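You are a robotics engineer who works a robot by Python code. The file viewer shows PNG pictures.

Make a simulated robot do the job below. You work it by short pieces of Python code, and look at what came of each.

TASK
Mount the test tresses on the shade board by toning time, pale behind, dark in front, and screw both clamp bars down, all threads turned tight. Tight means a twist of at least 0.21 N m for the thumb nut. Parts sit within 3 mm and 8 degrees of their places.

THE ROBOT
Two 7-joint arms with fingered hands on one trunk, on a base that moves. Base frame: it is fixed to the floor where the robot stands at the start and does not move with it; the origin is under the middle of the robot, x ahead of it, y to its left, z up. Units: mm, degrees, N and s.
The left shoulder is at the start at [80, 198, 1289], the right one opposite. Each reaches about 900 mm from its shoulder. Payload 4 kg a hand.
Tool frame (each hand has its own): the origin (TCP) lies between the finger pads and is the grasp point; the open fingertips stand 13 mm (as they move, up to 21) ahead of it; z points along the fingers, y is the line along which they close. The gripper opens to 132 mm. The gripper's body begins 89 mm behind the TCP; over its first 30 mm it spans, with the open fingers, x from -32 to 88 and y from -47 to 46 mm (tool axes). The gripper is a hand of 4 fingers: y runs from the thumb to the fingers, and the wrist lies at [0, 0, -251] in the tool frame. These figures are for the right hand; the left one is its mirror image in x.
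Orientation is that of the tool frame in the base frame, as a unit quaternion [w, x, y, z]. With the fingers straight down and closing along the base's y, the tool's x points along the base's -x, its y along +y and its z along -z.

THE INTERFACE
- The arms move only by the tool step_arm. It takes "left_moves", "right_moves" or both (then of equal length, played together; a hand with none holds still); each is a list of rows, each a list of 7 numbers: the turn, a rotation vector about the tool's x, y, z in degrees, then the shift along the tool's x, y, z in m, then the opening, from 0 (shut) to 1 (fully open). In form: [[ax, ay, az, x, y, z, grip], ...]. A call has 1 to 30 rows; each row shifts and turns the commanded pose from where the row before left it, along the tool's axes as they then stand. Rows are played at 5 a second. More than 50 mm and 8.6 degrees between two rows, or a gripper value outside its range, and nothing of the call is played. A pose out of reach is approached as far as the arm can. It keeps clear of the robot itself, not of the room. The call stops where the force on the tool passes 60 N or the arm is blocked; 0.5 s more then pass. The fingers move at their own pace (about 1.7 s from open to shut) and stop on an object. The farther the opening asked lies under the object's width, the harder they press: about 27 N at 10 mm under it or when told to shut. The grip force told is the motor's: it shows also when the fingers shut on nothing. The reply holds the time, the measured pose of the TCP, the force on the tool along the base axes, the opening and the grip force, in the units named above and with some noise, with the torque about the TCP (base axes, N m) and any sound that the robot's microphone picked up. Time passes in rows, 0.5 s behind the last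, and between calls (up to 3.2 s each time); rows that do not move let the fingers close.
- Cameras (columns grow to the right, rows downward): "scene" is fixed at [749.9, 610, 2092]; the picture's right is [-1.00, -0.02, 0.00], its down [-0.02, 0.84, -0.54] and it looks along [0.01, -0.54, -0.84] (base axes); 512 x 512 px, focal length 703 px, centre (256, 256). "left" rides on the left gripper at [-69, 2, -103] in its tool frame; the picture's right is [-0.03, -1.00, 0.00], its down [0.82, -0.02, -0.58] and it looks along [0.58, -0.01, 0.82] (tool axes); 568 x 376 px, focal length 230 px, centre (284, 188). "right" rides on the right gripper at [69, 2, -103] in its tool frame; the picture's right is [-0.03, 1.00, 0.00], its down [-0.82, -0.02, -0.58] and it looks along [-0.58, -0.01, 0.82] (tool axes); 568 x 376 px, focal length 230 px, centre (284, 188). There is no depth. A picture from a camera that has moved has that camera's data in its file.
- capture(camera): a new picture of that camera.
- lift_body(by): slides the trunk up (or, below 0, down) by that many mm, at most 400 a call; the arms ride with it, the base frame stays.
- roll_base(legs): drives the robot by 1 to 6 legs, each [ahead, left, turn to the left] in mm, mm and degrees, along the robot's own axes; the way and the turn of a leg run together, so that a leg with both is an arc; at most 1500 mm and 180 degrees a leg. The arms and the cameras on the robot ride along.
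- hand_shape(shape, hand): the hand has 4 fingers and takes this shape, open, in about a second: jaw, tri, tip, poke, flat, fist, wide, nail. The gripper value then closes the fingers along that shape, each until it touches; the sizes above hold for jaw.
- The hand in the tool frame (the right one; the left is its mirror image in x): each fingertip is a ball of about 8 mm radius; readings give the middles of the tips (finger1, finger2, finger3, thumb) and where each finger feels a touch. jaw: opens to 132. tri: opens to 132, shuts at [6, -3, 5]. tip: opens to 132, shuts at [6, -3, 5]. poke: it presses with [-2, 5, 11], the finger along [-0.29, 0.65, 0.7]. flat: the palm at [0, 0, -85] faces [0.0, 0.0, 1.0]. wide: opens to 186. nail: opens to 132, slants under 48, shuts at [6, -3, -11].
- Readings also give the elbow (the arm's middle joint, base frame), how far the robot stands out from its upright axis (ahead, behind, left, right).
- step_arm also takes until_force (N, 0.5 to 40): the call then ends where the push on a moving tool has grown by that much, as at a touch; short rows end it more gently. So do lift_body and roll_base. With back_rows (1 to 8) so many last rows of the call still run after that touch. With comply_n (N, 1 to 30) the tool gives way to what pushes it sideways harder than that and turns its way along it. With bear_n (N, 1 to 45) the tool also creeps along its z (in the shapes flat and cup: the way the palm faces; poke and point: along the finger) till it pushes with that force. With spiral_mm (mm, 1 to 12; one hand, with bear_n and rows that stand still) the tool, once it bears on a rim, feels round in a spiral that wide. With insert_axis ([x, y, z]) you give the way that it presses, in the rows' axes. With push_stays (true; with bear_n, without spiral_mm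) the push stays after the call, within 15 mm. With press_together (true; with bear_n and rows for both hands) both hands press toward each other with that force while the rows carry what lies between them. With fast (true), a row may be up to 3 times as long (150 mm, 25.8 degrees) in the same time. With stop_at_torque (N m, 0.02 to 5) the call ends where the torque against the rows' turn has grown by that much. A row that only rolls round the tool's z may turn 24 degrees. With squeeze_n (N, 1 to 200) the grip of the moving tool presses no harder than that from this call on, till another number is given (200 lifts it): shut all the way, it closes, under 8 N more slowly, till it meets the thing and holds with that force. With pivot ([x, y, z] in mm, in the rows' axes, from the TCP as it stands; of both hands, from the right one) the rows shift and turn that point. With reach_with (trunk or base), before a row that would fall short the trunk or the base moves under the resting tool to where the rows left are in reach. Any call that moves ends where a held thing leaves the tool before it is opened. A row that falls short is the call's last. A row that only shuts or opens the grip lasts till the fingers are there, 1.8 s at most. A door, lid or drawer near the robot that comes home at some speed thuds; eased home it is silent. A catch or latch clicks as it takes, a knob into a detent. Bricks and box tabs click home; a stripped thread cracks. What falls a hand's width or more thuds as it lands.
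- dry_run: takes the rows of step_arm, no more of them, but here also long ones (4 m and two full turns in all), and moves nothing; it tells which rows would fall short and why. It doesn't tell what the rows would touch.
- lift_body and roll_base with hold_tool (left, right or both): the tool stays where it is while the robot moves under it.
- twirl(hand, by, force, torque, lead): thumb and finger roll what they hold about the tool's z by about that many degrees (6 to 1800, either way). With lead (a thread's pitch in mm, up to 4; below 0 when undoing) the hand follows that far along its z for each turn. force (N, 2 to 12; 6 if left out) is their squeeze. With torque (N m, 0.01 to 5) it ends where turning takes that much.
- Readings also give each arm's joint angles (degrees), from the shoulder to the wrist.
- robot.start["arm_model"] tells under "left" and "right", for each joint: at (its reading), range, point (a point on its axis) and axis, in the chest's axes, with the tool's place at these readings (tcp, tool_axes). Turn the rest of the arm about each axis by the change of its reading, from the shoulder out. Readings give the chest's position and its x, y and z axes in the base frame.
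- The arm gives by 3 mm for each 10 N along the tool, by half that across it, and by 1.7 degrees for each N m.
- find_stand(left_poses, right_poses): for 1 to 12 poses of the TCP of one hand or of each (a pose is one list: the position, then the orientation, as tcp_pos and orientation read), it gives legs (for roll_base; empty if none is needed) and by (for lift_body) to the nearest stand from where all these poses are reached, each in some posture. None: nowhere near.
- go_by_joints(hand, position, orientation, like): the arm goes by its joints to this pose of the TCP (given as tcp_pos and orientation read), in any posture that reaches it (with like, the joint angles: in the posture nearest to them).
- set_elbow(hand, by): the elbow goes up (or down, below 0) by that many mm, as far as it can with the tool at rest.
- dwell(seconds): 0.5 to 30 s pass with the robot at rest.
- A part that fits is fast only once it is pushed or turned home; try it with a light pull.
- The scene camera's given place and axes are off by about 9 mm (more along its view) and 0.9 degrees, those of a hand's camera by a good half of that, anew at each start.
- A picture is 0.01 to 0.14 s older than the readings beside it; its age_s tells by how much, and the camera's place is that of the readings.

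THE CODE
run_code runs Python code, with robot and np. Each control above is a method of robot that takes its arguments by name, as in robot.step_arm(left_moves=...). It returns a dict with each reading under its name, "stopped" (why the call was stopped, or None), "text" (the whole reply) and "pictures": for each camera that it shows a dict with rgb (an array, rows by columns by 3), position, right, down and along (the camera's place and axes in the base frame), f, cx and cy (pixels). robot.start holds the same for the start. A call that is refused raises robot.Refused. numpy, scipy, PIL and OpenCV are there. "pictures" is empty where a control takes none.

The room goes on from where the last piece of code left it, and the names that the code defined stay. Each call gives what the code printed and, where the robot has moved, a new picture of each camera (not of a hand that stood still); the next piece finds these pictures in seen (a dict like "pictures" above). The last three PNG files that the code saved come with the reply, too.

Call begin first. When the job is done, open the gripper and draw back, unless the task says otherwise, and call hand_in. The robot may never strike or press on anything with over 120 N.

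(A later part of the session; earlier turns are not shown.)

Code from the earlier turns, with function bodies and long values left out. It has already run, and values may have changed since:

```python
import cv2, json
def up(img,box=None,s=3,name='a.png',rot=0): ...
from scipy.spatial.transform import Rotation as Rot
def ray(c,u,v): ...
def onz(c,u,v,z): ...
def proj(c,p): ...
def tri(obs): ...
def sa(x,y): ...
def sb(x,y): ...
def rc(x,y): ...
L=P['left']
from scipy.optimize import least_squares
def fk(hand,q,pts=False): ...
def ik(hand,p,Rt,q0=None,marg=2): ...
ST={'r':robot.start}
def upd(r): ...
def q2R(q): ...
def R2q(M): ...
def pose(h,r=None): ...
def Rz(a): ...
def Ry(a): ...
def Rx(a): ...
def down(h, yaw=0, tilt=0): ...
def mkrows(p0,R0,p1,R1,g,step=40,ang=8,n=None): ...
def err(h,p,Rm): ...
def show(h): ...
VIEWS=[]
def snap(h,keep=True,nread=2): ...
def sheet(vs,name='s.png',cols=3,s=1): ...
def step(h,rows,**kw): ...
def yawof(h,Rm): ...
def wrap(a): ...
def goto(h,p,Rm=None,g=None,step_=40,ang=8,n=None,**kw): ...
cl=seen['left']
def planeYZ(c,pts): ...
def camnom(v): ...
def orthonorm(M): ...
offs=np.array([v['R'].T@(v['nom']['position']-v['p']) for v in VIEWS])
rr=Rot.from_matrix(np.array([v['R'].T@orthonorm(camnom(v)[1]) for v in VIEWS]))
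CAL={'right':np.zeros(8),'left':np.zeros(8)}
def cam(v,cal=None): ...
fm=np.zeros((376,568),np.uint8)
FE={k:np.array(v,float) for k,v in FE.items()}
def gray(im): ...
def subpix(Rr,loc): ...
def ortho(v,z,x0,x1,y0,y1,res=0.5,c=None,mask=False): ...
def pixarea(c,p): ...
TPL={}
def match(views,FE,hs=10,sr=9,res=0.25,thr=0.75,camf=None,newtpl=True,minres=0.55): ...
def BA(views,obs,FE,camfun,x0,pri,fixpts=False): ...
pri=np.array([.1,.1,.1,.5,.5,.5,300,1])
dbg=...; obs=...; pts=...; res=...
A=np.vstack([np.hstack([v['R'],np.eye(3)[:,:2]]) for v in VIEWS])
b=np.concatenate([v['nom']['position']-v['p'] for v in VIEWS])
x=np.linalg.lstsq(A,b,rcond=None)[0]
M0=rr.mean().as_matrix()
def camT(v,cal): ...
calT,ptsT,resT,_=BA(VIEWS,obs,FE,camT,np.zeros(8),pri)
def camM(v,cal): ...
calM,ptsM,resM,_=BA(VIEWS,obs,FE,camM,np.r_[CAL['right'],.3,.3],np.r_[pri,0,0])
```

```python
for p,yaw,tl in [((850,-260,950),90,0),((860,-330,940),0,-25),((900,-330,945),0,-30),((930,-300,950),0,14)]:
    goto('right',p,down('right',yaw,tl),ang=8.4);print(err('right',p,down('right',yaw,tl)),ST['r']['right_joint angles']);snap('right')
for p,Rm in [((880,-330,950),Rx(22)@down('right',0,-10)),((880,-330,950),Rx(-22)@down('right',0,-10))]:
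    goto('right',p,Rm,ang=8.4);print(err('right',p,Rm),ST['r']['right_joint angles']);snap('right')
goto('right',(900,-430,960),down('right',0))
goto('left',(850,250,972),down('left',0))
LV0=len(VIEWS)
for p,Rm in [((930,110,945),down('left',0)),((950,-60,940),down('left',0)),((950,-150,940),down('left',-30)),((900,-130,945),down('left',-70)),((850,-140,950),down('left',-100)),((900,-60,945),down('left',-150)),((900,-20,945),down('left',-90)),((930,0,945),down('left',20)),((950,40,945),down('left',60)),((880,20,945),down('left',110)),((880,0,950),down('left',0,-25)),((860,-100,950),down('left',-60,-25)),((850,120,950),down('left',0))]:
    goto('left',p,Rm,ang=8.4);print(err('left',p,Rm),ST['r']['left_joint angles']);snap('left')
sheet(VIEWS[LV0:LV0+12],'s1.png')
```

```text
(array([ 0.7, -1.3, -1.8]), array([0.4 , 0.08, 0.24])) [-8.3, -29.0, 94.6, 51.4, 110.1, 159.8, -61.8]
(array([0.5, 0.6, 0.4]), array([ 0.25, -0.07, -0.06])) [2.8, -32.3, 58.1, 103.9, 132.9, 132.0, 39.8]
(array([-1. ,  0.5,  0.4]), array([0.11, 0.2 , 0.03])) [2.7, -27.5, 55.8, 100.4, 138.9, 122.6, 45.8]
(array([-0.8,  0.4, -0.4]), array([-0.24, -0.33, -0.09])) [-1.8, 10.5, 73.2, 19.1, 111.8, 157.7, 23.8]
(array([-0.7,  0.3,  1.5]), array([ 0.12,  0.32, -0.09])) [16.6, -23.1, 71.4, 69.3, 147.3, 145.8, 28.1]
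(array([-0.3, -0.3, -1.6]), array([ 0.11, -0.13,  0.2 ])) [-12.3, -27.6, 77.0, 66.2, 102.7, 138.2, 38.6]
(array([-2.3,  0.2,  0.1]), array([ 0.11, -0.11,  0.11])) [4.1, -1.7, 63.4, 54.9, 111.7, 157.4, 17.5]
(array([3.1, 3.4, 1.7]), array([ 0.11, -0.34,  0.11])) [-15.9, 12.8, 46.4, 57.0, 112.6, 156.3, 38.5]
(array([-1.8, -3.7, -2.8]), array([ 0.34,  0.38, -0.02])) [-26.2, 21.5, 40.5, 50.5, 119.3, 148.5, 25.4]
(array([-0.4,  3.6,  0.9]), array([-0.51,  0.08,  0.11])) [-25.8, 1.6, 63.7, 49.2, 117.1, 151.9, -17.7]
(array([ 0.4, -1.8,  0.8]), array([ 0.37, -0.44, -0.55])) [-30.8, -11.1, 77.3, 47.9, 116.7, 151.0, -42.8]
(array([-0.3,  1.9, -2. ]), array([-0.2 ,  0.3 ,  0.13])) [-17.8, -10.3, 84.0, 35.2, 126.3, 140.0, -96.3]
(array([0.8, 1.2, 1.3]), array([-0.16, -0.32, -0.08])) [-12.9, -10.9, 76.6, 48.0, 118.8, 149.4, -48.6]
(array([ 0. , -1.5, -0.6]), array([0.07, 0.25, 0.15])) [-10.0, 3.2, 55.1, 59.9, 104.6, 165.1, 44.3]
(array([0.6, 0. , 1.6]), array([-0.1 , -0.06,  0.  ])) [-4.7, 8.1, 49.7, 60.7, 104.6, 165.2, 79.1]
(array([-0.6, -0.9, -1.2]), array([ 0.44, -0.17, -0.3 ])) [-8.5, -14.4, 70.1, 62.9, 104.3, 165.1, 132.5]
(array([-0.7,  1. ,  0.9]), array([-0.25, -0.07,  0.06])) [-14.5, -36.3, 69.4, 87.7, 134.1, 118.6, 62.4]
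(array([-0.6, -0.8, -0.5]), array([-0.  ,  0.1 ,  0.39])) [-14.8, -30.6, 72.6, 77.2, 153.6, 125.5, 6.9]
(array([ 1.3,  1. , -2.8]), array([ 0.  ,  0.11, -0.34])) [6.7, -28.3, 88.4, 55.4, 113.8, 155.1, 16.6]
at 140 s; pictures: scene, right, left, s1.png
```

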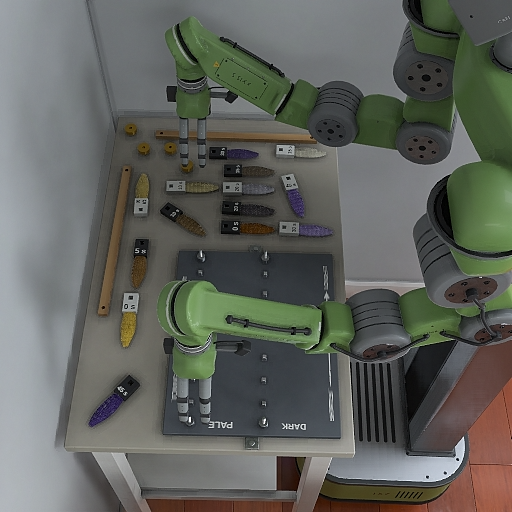

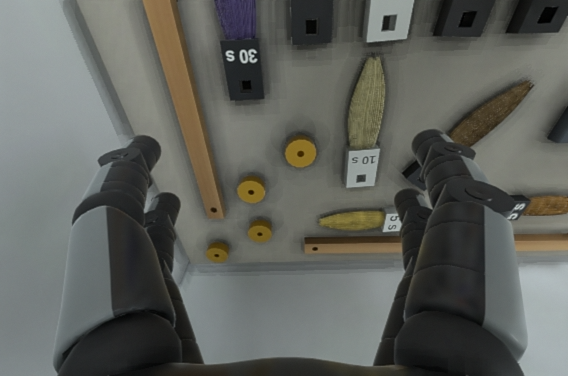

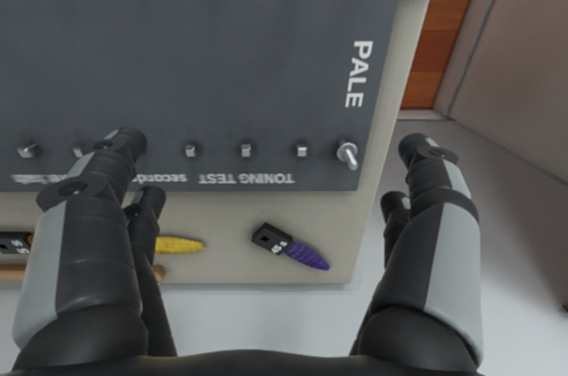

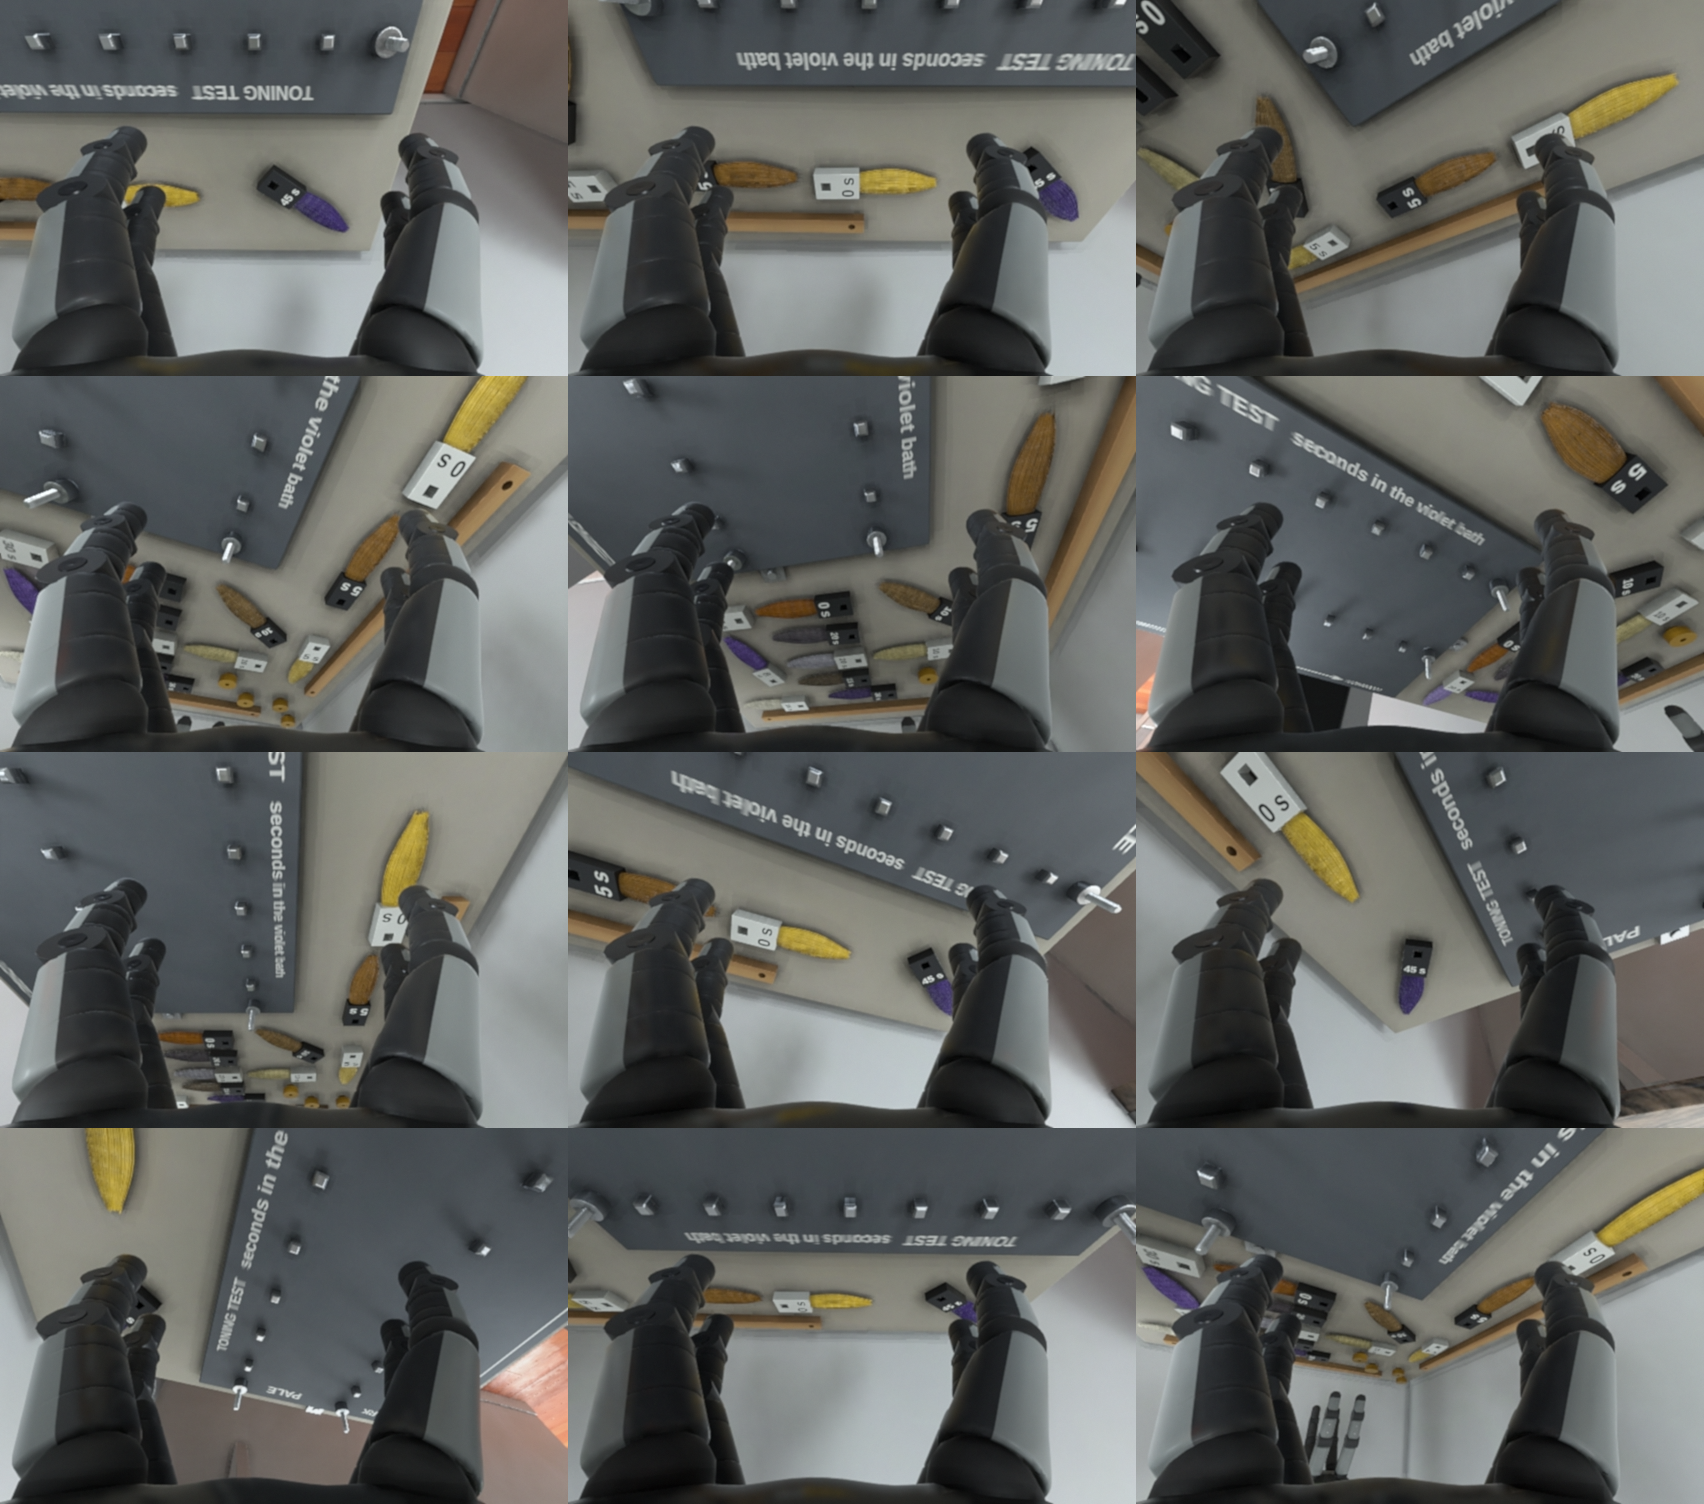

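```python
fl=np.zeros((376,568),np.uint8)
cv2.fillPoly(fl,[np.array([(8,376),(33,205),(78,145),(120,123),(150,135),(145,183),(168,192),(160,260),(180,353),(290,345),(356,350),(382,260),(379,190),(400,185),(396,135),(430,128),(463,150),(484,215),(490,376)])],1)
FMS={'right':fm,'left':fl}
def ortho(v,z,x0,x1,y0,y1,res=0.5,c=None,mask=False):
    c=c or cam(v)
    xs=x1-res*np.arange(int(round((x1-x0)/res))+1);ys=y1-res*np.arange(int(round((y1-y0)/res))+1)
    X,Y=np.meshgrid(xs,ys,indexing='ij');Pp=np.stack([X,Y,np.full_like(X,z)],-1)
    uv=proj(c,Pp).astype(np.float32);dep=(Pp-c['position'])@c['along']
    uv[dep<10]=-100
    im=cv2.remap(v['rgb'],uv[...,0],uv[...,1],cv2.INTER_CUBIC)
    if mask:
        m=cv2.remap((1-v.get('fm',FMS[v['h']])).astype(np.uint8),uv[...,0],uv[...,1],cv2.INTER_NEAREST);return im,m,dep
    return im
NOM={}
for h in ('right','left'):
    vs=[v for v in VIEWS if v['h']==h]
    A=np.vstack([np.hstack([v['R'],np.eye(3)]) for v in vs]);b=np.concatenate([v['nom']['position']-v['p'] for v in vs])
    A=np.vstack([A,[0,0,0,0,0,1.]]);b=np.r_[b,0]
    x=np.linalg.lstsq(A,b,rcond=None)[0];print(h,x.round(2),(A@x-b)[:-1].reshape(-1,3).std(0))
    rr=Rot.from_matrix(np.array([v['R'].T@orthonorm(camnom(v)[1]) for v in vs]))
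    NOM[h]=dict(o=x[:3],b=x[3:],M=rr.mean().as_matrix())
def fused(v):
    n=NOM[v['h']];o,M=camnom(v);R2=orthonorm(M)@n['M'].T
    Rf=orthonorm(v['R']+R2);p2=o-v.get('b',n['b'])-R2@n['o']
    return (v['p']+p2)/2,Rf
HE={'right':np.zeros(7),'left':np.zeros(7)}
def camfrom(h,p,Rm,he=None):
    he=HE[h] if he is None else he;n=NOM[h]
    o=p+Rm@(n['o']+he[:3]);M=Rm@n['M']@Rot.from_rotvec(np.radians(he[3:6])).as_matrix()
    return dict(position=o,right=M[:,0],down=M[:,1],along=M[:,2],f=230.2*(1+he[6]),cx=283.5,cy=187.5)
def tcpv(v,d=None):
    if 'f' not in v: v['f']=fused(v)
    p,Rm=v['f'];d=v.get('d',np.zeros(6)) if d is None else d
    return p+d[:3],Rot.from_rotvec(np.radians(d[3:])).as_matrix()@Rm
def cam(v,he=None,d=None): return camfrom(v['h'],*tcpv(v,d),he)
from scipy.sparse import lil_matrix
def BA2(views,obs,FE,sp=0.45,sa=0.07,spx=0.2):
    ks=sorted({o[0] for o in obs if sum(1 for b in obs if b[0]==o[0])>=3});obs=[o for o in obs if o[0] in ks]
    vi=sorted({o[1] for o in obs});nv=len(vi);vix={i:j for j,i in enumerate(vi)};kx={k:j for j,k in enumerate(ks)}
    x0=np.r_[HE['right'],HE['left'],np.concatenate([views[i].get('d',np.zeros(6)) for i in vi]),np.concatenate([FE[k] for k in ks])]
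    hp=np.array([1/5,1/5,1/5,1,1,1,1000.]*2);dp=np.tile([1/sp]*3+[1/sa]*3,nv)
    def f(x):
        he={'right':x[:7],'left':x[7:14]};D=x[14:14+6*nv].reshape(-1,6);pts=x[14+6*nv:].reshape(-1,3)
        cs={i:cam(views[i],he[views[i]['h']],D[vix[i]]) for i in vi}
        e=np.concatenate([proj(cs[i],pts[kx[k]])-uv for k,i,uv,_ in obs])/spx
        e=np.sign(e)*np.sqrt(8*(np.sqrt(1+e**2/4)-1))
        return np.r_[e,x[:14]*hp,D.ravel()*dp]
    r=least_squares(f,x0,x_scale='jac',max_nfev=25);x=r.x
    HE['right']=x[:7];HE['left']=x[7:14]
    D=x[14:14+6*nv].reshape(-1,6)
    for i in vi: views[i]['d']=D[vix[i]]
    FE.update(dict(zip(ks,x[14+6*nv:].reshape(-1,3))))
    cov=np.linalg.inv(r.jac.T@r.jac)
    e=np.array([proj(cam(views[i]),FE[k])-uv for k,i,uv,_ in obs])
    print(len(obs),'med px',np.median(np.linalg.norm(e,axis=1)).round(2),'D std',D.std(0).round(2));print('HE',x[:14].round(2),'\nsd',np.sqrt(np.diag(cov))[:14].round(2))
    return ks,obs,e
for k in FE:
    if k[0]=='t' : FE[k][0]=902 if FE[k][0]>890 else FE[k][0]
    FE[k][2]=872
RV=[v for v in VIEWS if v['h']=='right'];LV=[v for v in VIEWS if v['h']=='left']
sheet([ortho(LV[i],872,840,1060,-220,200,0.6) for i in (0,1,3,7,8,9)],'s1.png',2)
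```

```text
right [  69.33    1.45 -103.81   -1.84    0.9    -0.23] [0.79999867 0.83149606 0.73595234]
left [-6.9760e+01  1.4800e+00 -1.0314e+02  5.0000e-02 -1.2000e-01  6.4000e-01] [0.75004582 0.76912359 0.56679123]
at 140 s; pictures: s1.png
```

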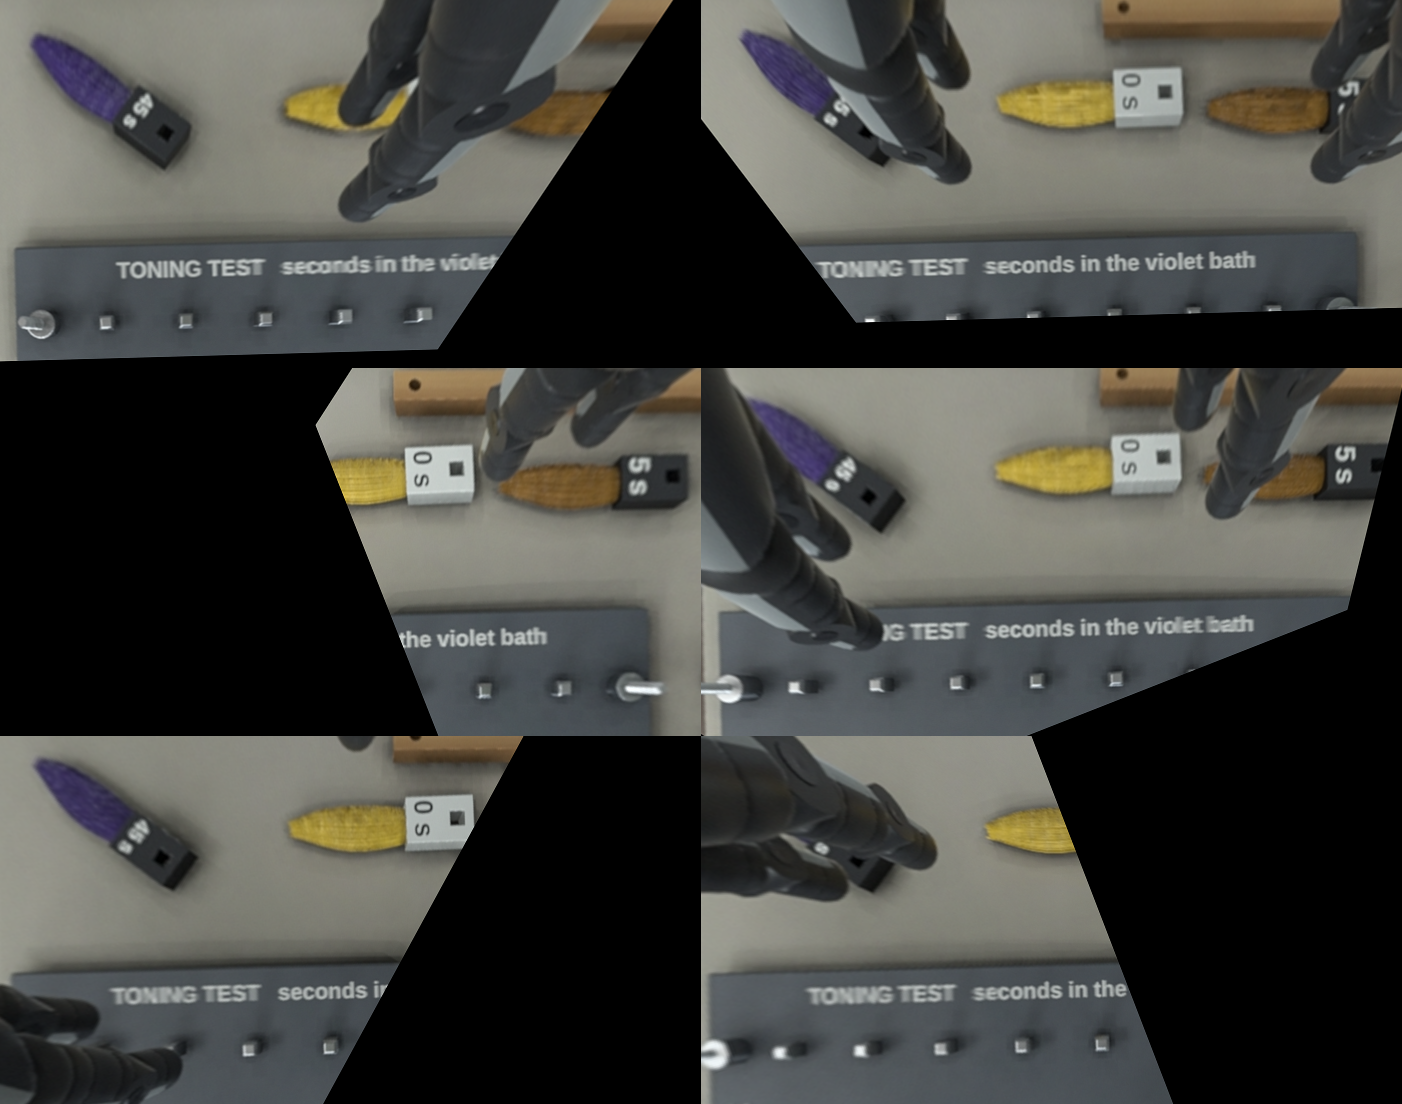

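```python
def fused(v):
    n=NOM[v['h']];o,M=camnom(v);R2=orthonorm(M)@n['M'].T
    Rf=orthonorm(v['R']+R2);p2=o-R2@n['o']
    return (v['p']+n['b']+p2)/2,Rf
for v in VIEWS: v.pop('f',None);v.pop('d',None)
for k in list(FE):
    if k[0]!='t': FE[k][:2]+=[-0.5,0.2]
FE['p0']=np.array([1002,-54,872.]);FE['d45']=np.array([992,120,872.]);FE['d5']=np.array([996,-183,872.])
for k,y in zip(['t1','t2','t3','t4','t5','t6','t7'],[-115,-80,-40,0,25,70,115]): FE[k]=np.array([901.-y*0.023,y,872.])
FE['t10']=np.array([900,50,872.]);FE['t11']=np.array([902,-60,872.])
for it in range(3):
    obs,dbg=match(VIEWS,FE,sr=8 if it==0 else 4,minres=0.5)
    ks,obs,e=BA2(VIEWS,obs,FE,spx=0.4 if it==0 else 0.2)
for k in ks: print(k,FE[k].round(1),sum(1 for o in obs if o[0]==k))
print('left d mean',np.mean([v['d'] for v in LV if 'd' in v],0).round(2))
sheet(dbg,'s1.png',8,2)
```

```text
239 med px 0.14 D std [0.6  0.49 0.31 0.02 0.02 0.02]
HE [ 0.51 -1.05 -1.33  0.22 -0.11 -0.09 -0.    0.09 -7.58 -1.85  0.16 -0.56
  0.    0.  ] 
sd [0.25 0.21 0.55 0.05 0.05 0.04 0.   0.46 0.35 0.62 0.13 0.09 0.06 0.  ]
266 med px 0.06 D std [0.72 0.6  0.39 0.03 0.03 0.03]
HE [ 0.38 -1.18 -1.18  0.25 -0.08 -0.1  -0.   -0.12 -7.08 -1.95  0.11 -0.42
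  0.09 -0.  ] 
sd [0.18 0.14 0.49 0.03 0.03 0.03 0.   0.29 0.2  0.52 0.07 0.04 0.04 0.  ]
266 med px 0.06 D std [0.74 0.6  0.38 0.04 0.03 0.04]
HE [ 0.44 -1.12 -0.94  0.23 -0.1  -0.11  0.   -0.25 -7.07 -1.7   0.08 -0.42
  0.09 -0.  ] 
sd [0.18 0.14 0.48 0.03 0.03 0.03 0.   0.3  0.2  0.52 0.08 0.04 0.04 0.  ]
d0 [ 802.5 -256.4  872.5] 16
d10 [ 945.9 -281.7  872.5] 17
d15 [ 811.8 -411.7  872.6] 10
d20 [ 812.1 -308.1  872.5] 16
d30 [ 846.4 -467.2  872.5] 5
d45 [993.  126.1 872.3] 3
d5 [ 996.6 -189.2  872.5] 8
p0 [996.  -52.1 872.4] 7
p10 [ 935.9 -351.5  872.4] 21
p20 [ 810.7 -363.9  872.5] 14
p30 [ 684.4 -258.8  872.6] 10
p45 [ 691.5 -371.8  872.4] 6
p5 [1016.4 -304.6  872.5] 9
t1 [ 905.9 -108.1  872.5] 16
t10 [905.   48.9 872.3] 13
t11 [906.4 -58.1 872.4] 16
t2 [908.3 -79.3 872.3] 17
t3 [895.2 -41.2 872.4] 14
t4 [894.7   2.8 872.3] 12
t5 [905.2  24.2 872.3] 13
t6 [900.7  66.3 872.3] 13
t7 [898.6 121.8 872.3] 10
left d mean [-0.75  0.41 -0.05  0.01  0.02 -0.  ]
at 140 s; pictures: s1.png
```

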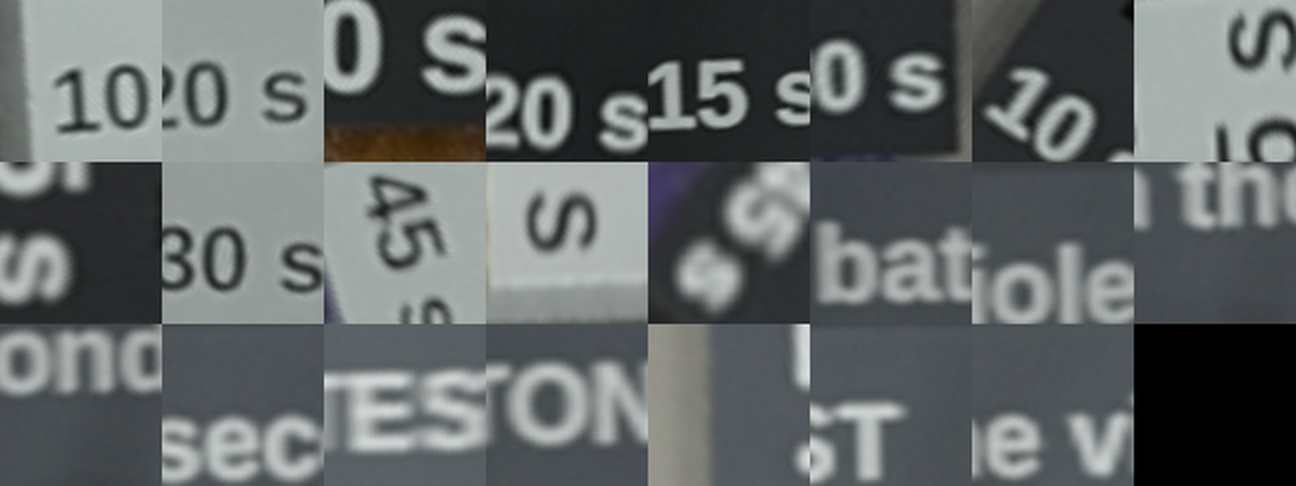

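```python
def bestviews(p,n=6,hs=12,views=None):
    p=np.array(p,float);out=[]
    for i,v in enumerate(views or VIEWS):
        c=cam(v)
        if (p-c['position'])@c['along']<20: continue
        im,m,dep=ortho(v,p[2],p[0]-hs,p[0]+hs,p[1]-hs,p[1]+hs,2,c,True)
        if m.min()>0: out.append((pixarea(c,p),i))
    out.sort(reverse=True);return [i for a,i in out[:n]]
def crop(v,p,hs=12,res=0.1,grid=True,gain=1):
    im=ortho(v,p[2],p[0]-hs,p[0]+hs,p[1]-hs,p[1]+hs,res)
    im=np.clip(im.astype(float)*gain,0,255).astype(np.uint8);n=im.shape[0];c=n//2
    if grid:
        for k in range(-int(hs//5)*5,int(hs)+1,5):
            j=int(round(c+k/res))
            if 0<=j<n:
                col=(255,0,0) if k==0 else (0,255,0)
                im[j,:8]=col;im[:8,j]=col;im[j,-8:]=col;im[-8:,j]=col
        im[c,c-4:c+5]=(255,0,0);im[c-4:c+5,c]=(255,0,0)
    return im
ims=[]
for p in ([869,43,882],[872,-96,882],[738,0,882],[829,-360,872.5]):
    b=bestviews(p);print(b,[(cam(VIEWS[i])['position']-p).round() for i in b]);ims+=[crop(VIEWS[i],p,14,0.1) for i in b]+[np.zeros((281,281,3),np.uint8)]*(6-len(b))
sheet(ims,'s1.png',6)
```

```text
[38, 32, 39, 40, 25, 42] [array([ 36.,   7., 170.]), array([-10.,  73., 169.]), array([ -7., -63., 168.]), array([ 40., -61., 170.]), array([ -4., -87., 174.]), array([-98., -37., 135.])]
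[36, 35, 19, 43, 14, 20] [array([ -5.,  22., 174.]), array([  8.,  37., 169.]), array([-54.,  64., 172.]), array([-63.,  91., 134.]), array([ -41., -155.,  172.]), array([-54., -73., 172.])]
[22, 21, 38, 23, 25, 20] [array([-10.,  60., 172.]), array([ 83., -48., 172.]), array([167.,  50., 170.]), array([-93.,  62., 169.]), array([127., -44., 174.]), array([  80., -169.,  172.])]
[30, 27, 31, 14, 2, 3] [array([-38.,  -2., 163.]), array([-77.,  32., 133.]), array([-38.,  65., 159.]), array([  2., 109., 182.]), array([-29., -17., 183.]), array([ 20., -40., 181.])]
at 140 s; pictures: s1.png
```

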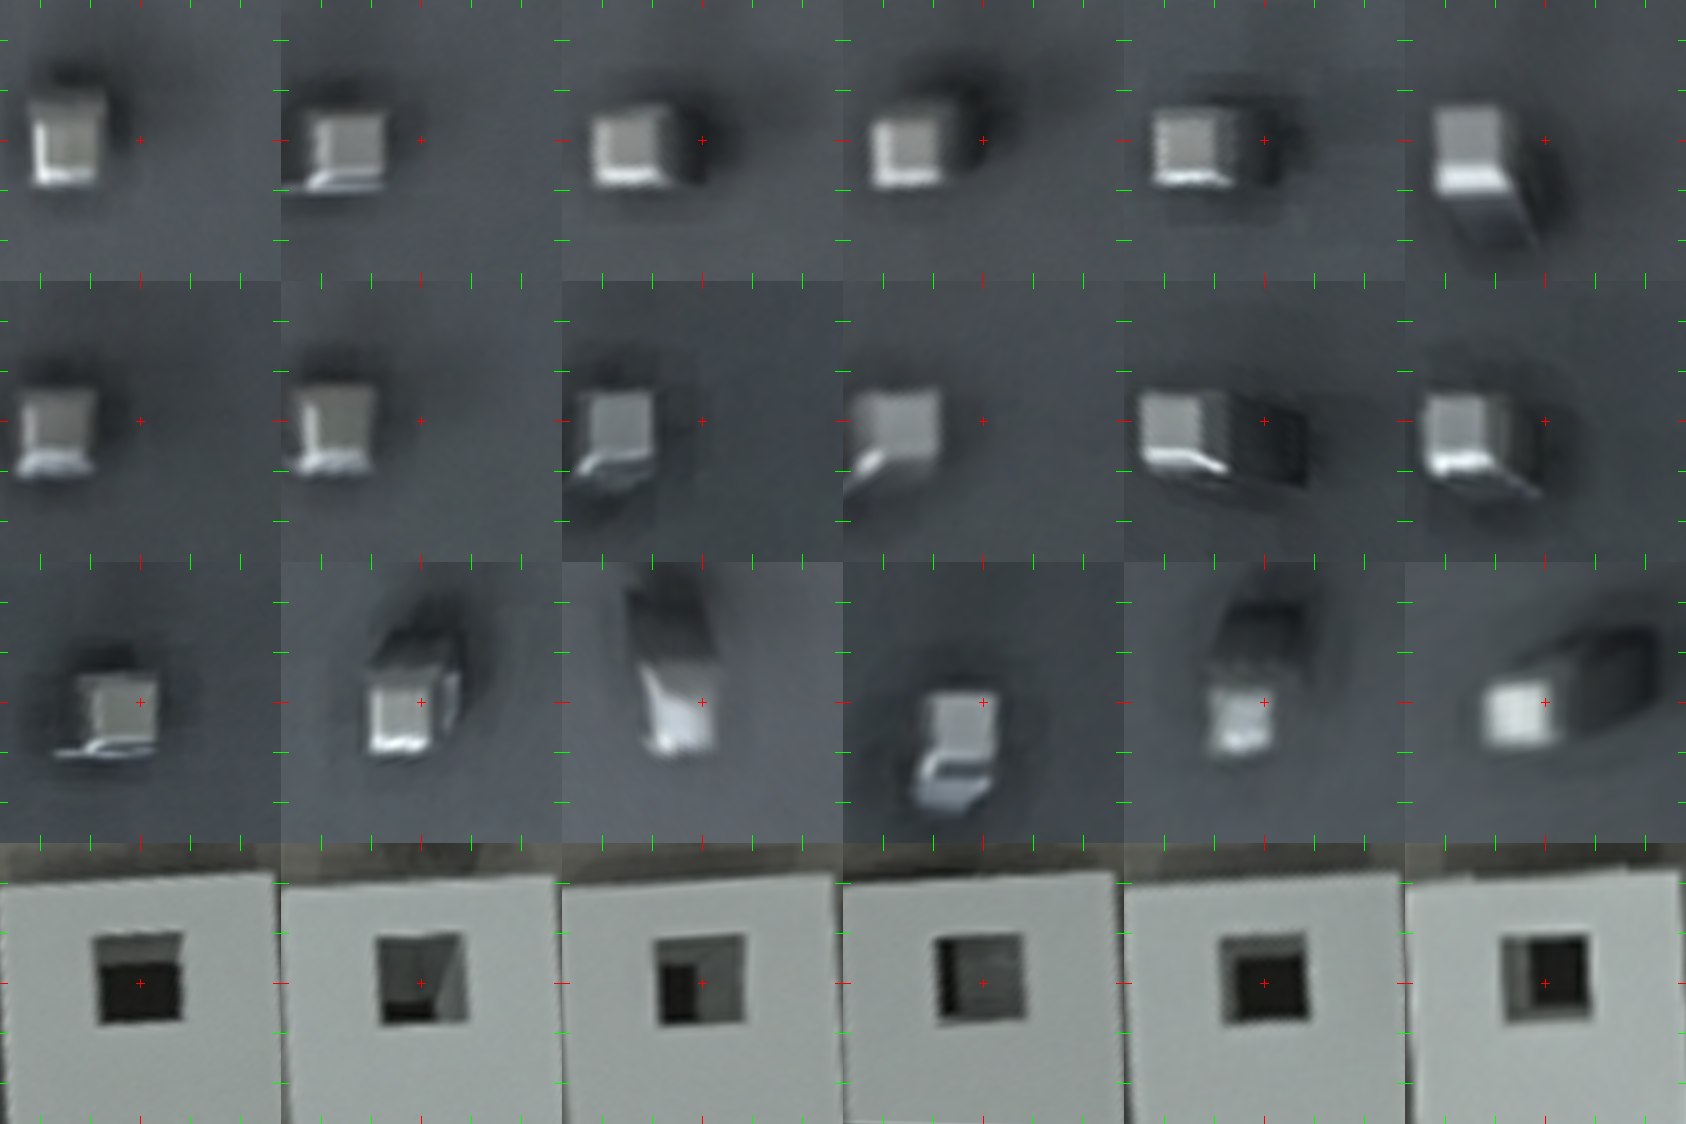

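```python
def comp(p,hs=10,res=0.1,n=12,views=None,med=True,hs2=None):
    views=views or VIEWS;hs2=hs2 or hs
    b=bestviews(p,n,min(hs,12),views);st=np.array([ortho(views[i],p[2],p[0]-hs,p[0]+hs,p[1]-hs2,p[1]+hs2,res) for i in b]).astype(np.float32)
    return (np.median(st,0) if med else st.mean(0)).astype(np.uint8),st
ims=[]
for p,zs in (([868.5,50,0],[880,881,882,883,884,885]),([864.5,176,0],[882,884,886,888,890,892]),([864.5,176,0],[902,904,906,908,910,912]),([927,-417,0],[871,872,873,874,875,876]),([1065,-396,0],[868,869,870,871,872,873])):
    for z in zs:
        p[2]=z;ims.append(comp(p,14,0.1,10,med=False)[0])
sheet(ims,'s1.png',6)
```

```text
at 140 s; pictures: s1.png
```

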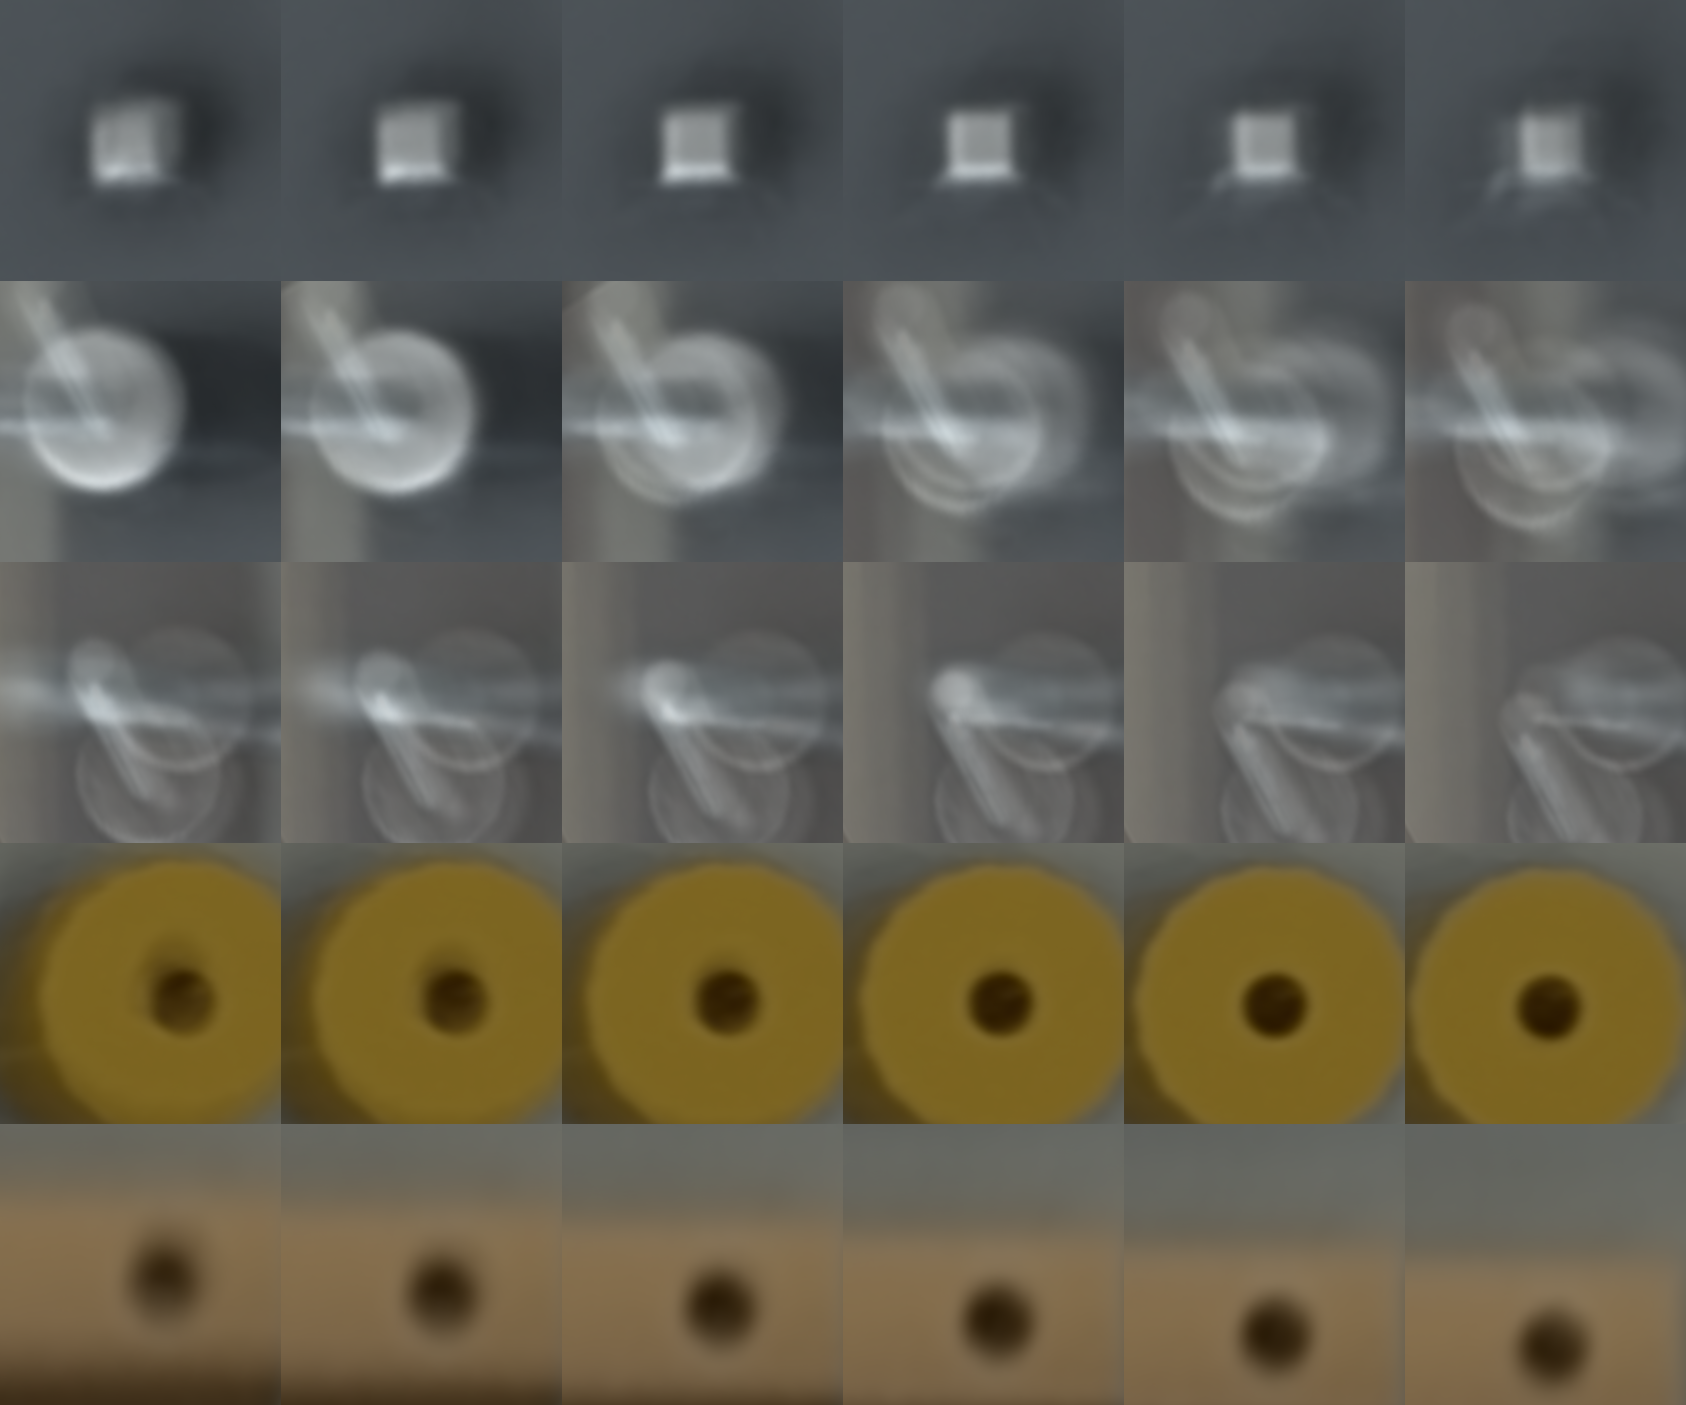

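```python
BG=dict(c=np.array([869.3,4.4]),a=1.3,pitch=46.,row=np.array(131.),st=176.)
def bpos(row,s):
    a=np.radians(BG['a']);ex=np.array([np.cos(a),np.sin(a)]);ey=np.array([-np.sin(a),np.cos(a)])
    return BG['c']+ey*s-ex*BG['row']*(row=='d')
def peg(row,k): return np.r_[bpos(row,(3-k)*BG['pitch']),883.]
def stud(row,side): return np.r_[bpos(row,side*BG['st']),883.5]
def mark(im):
    im=im.copy();n=im.shape[0];c=n//2
    im[c,:12]=im[c,-12:]=im[:12,c]=im[-12:,c]=(255,0,0);im[c,c-2:c+3]=im[c-2:c+3,c]=(255,0,0);return im
ims=[]
for row in 'pd':
    for p in [stud(row,1)]+[peg(row,k) for k in range(7)]+[stud(row,-1)]:
        ims.append(mark(comp(p,9.5,0.1,7)[0]))
sheet(ims,'s1.png',9)
```

```text
at 140 s; pictures: s1.png
```

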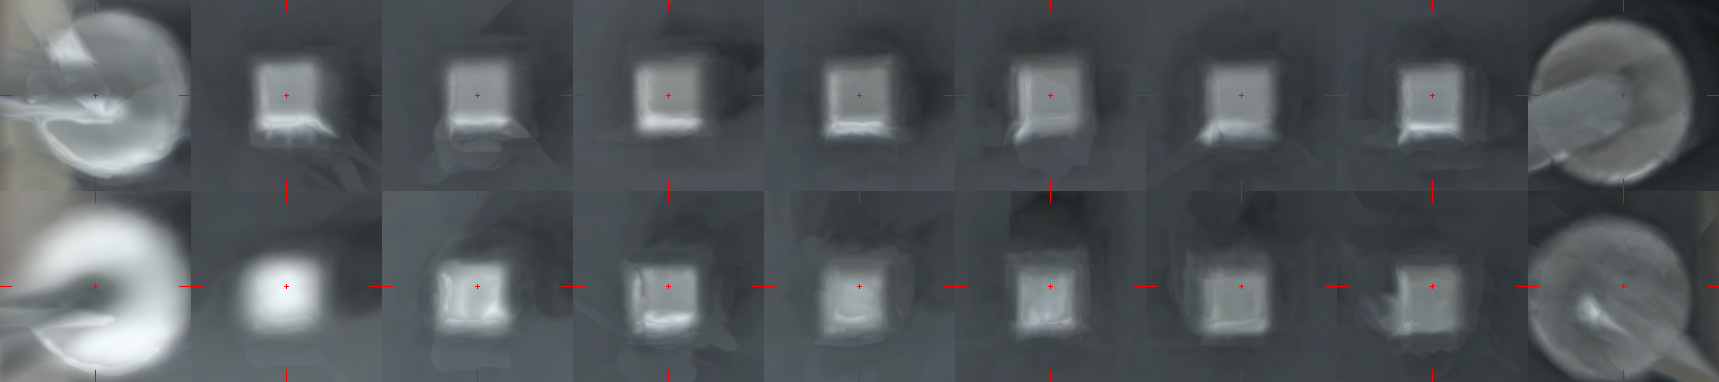

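```python
goto('left',(850,250,972),down('left',0))
goto('right',(850,-330,950),down('right',0))
ims=[]
for sh in ('tip','nail','tri'):
    r=upd(robot.hand_shape(shape=sh,hand='right'));print(sh,r['right_finger_gap'],r['right_fingertips'])
    for g in (0.32,0.21):
        r=step('right',[[0,0,0,0,0,0,g]]*3);print(g,r['right_finger_gap'],r['right_fingertips']);ims.append(snap('right',False))
sheet(ims,'s1.png',2,1.3)
```

```text
tip 132.0 [[18.1, 73.8, 4.9], [-17.9, 73.8, 5.4], [-17.6, -74.2, 5.1], [17.4, -73.6, 5.1]]
0.32 41.5 [[18.5, 28.2, 4.3], [-17.4, 27.7, 4.6], [-17.7, -27.8, 5.0], [17.3, -28.4, 5.3]]
0.21 28.1 [[18.4, 21.4, 4.9], [-17.7, 21.2, 5.4], [-18.1, -21.1, 5.6], [17.7, -21.9, 6.1]]
nail 122.9 [[17.5, 72.4, 6.3], [-18.1, 73.1, 5.9], [-17.5, -73.0, 5.2], [17.8, -72.2, 6.1]]
0.32 40.8 [[17.8, 29.1, -10.0], [-18.1, 28.4, -9.5], [-17.9, -27.3, -10.2], [18.2, -29.1, -10.1]]
0.21 28.2 [[18.1, 21.8, -11.0], [-18.3, 22.3, -11.0], [-18.7, -21.8, -10.9], [18.5, -22.4, -10.4]]
tri 126.4 [[17.7, 73.1, 6.1], [-18.0, 73.2, 6.5], [-18.5, -72.4, 6.4], [18.9, -72.5, 5.5]]
0.32 43.0 [[18.4, 28.5, 5.0], [-18.6, 28.3, 5.1], [-18.2, -29.4, 5.8], [17.6, -28.8, 4.8]]
0.21 27.8 [[18.3, 21.5, 5.1], [-18.5, 20.9, 5.6], [-17.9, -20.5, 4.6], [18.1, -22.1, 5.9]]
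at 160 s; pictures: scene, right, left, s1.png
```

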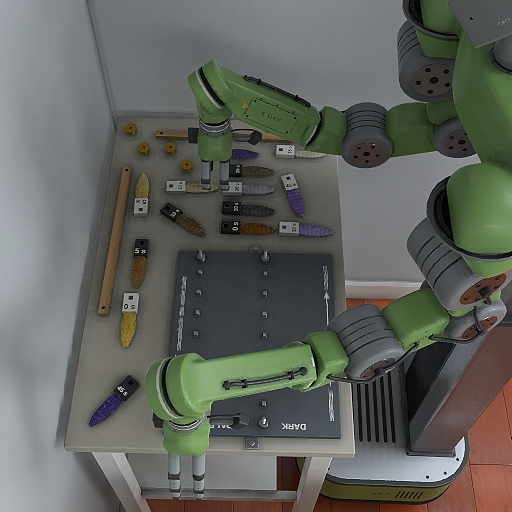

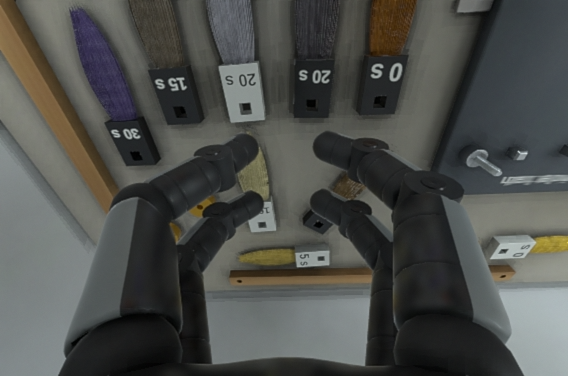

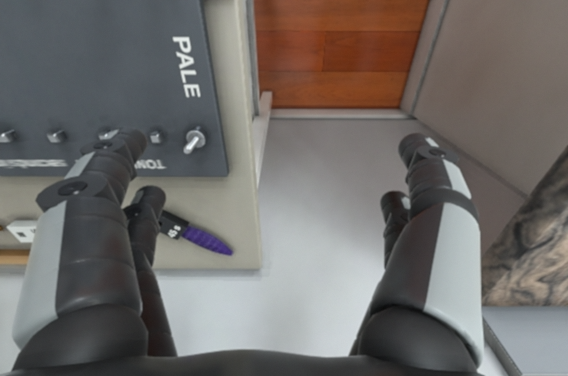

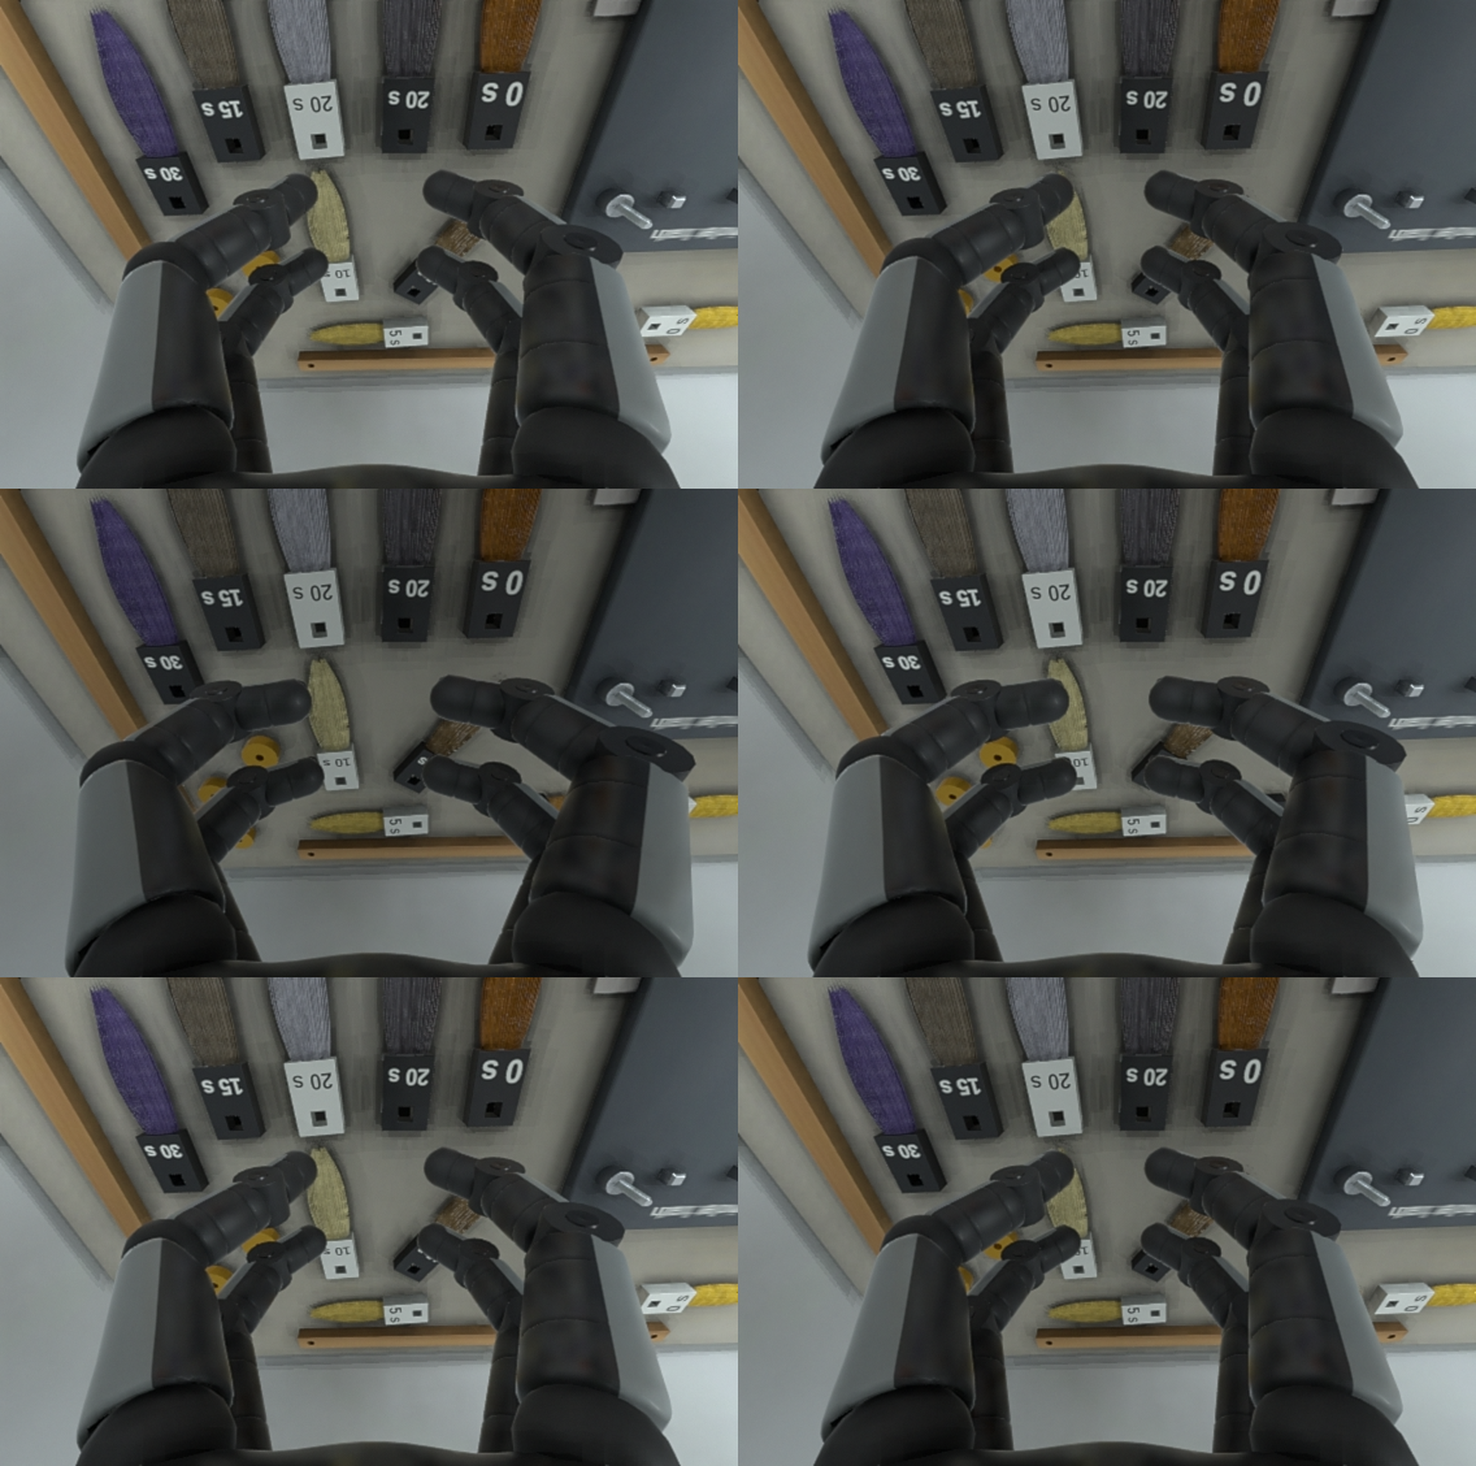

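```python
def camtool(h): return camfrom(h,np.zeros(3),np.eye(3))
def fingerplane(v,x,res=0.2):
    c=camtool(v['h']);ys=np.arange(-80,80,res);zs=np.arange(-70,25,res)
    Z,Y=np.meshgrid(zs,ys,indexing='ij');Pp=np.stack([np.full_like(Y,x),Y,Z],-1)
    uv=proj(c,Pp).astype(np.float32);im=cv2.remap(v['rgb'],uv[...,0],uv[...,1],cv2.INTER_CUBIC)
    im=(255*(im/255.)**0.6).astype(np.uint8)
    for k in range(-80,80,10):
        j=int((k+80)/res);im[::5,j]=(255,0,0) if k==0 else (0,255,0)
    for k in range(-70,25,10):
        j=int((k+70)/res);im[j,::5]=(255,0,0) if k==0 else (0,255,0)
    return im
sheet([fingerplane(ims[1],18),fingerplane(ims[1],-18),fingerplane(ims[3],18),fingerplane(ims[3],-18)],'s1.png',2)
def tabcrop(k,p): return mark(comp(p,60,0.25,5)[0])
sheet([tabcrop('p20',[800,-360,872.5]),tabcrop('p20',[780,-360,866]),tabcrop('p10',[915,-358,868])],'s2.png',3)
```

```text
at 160 s; pictures: s1.png, s2.png
```

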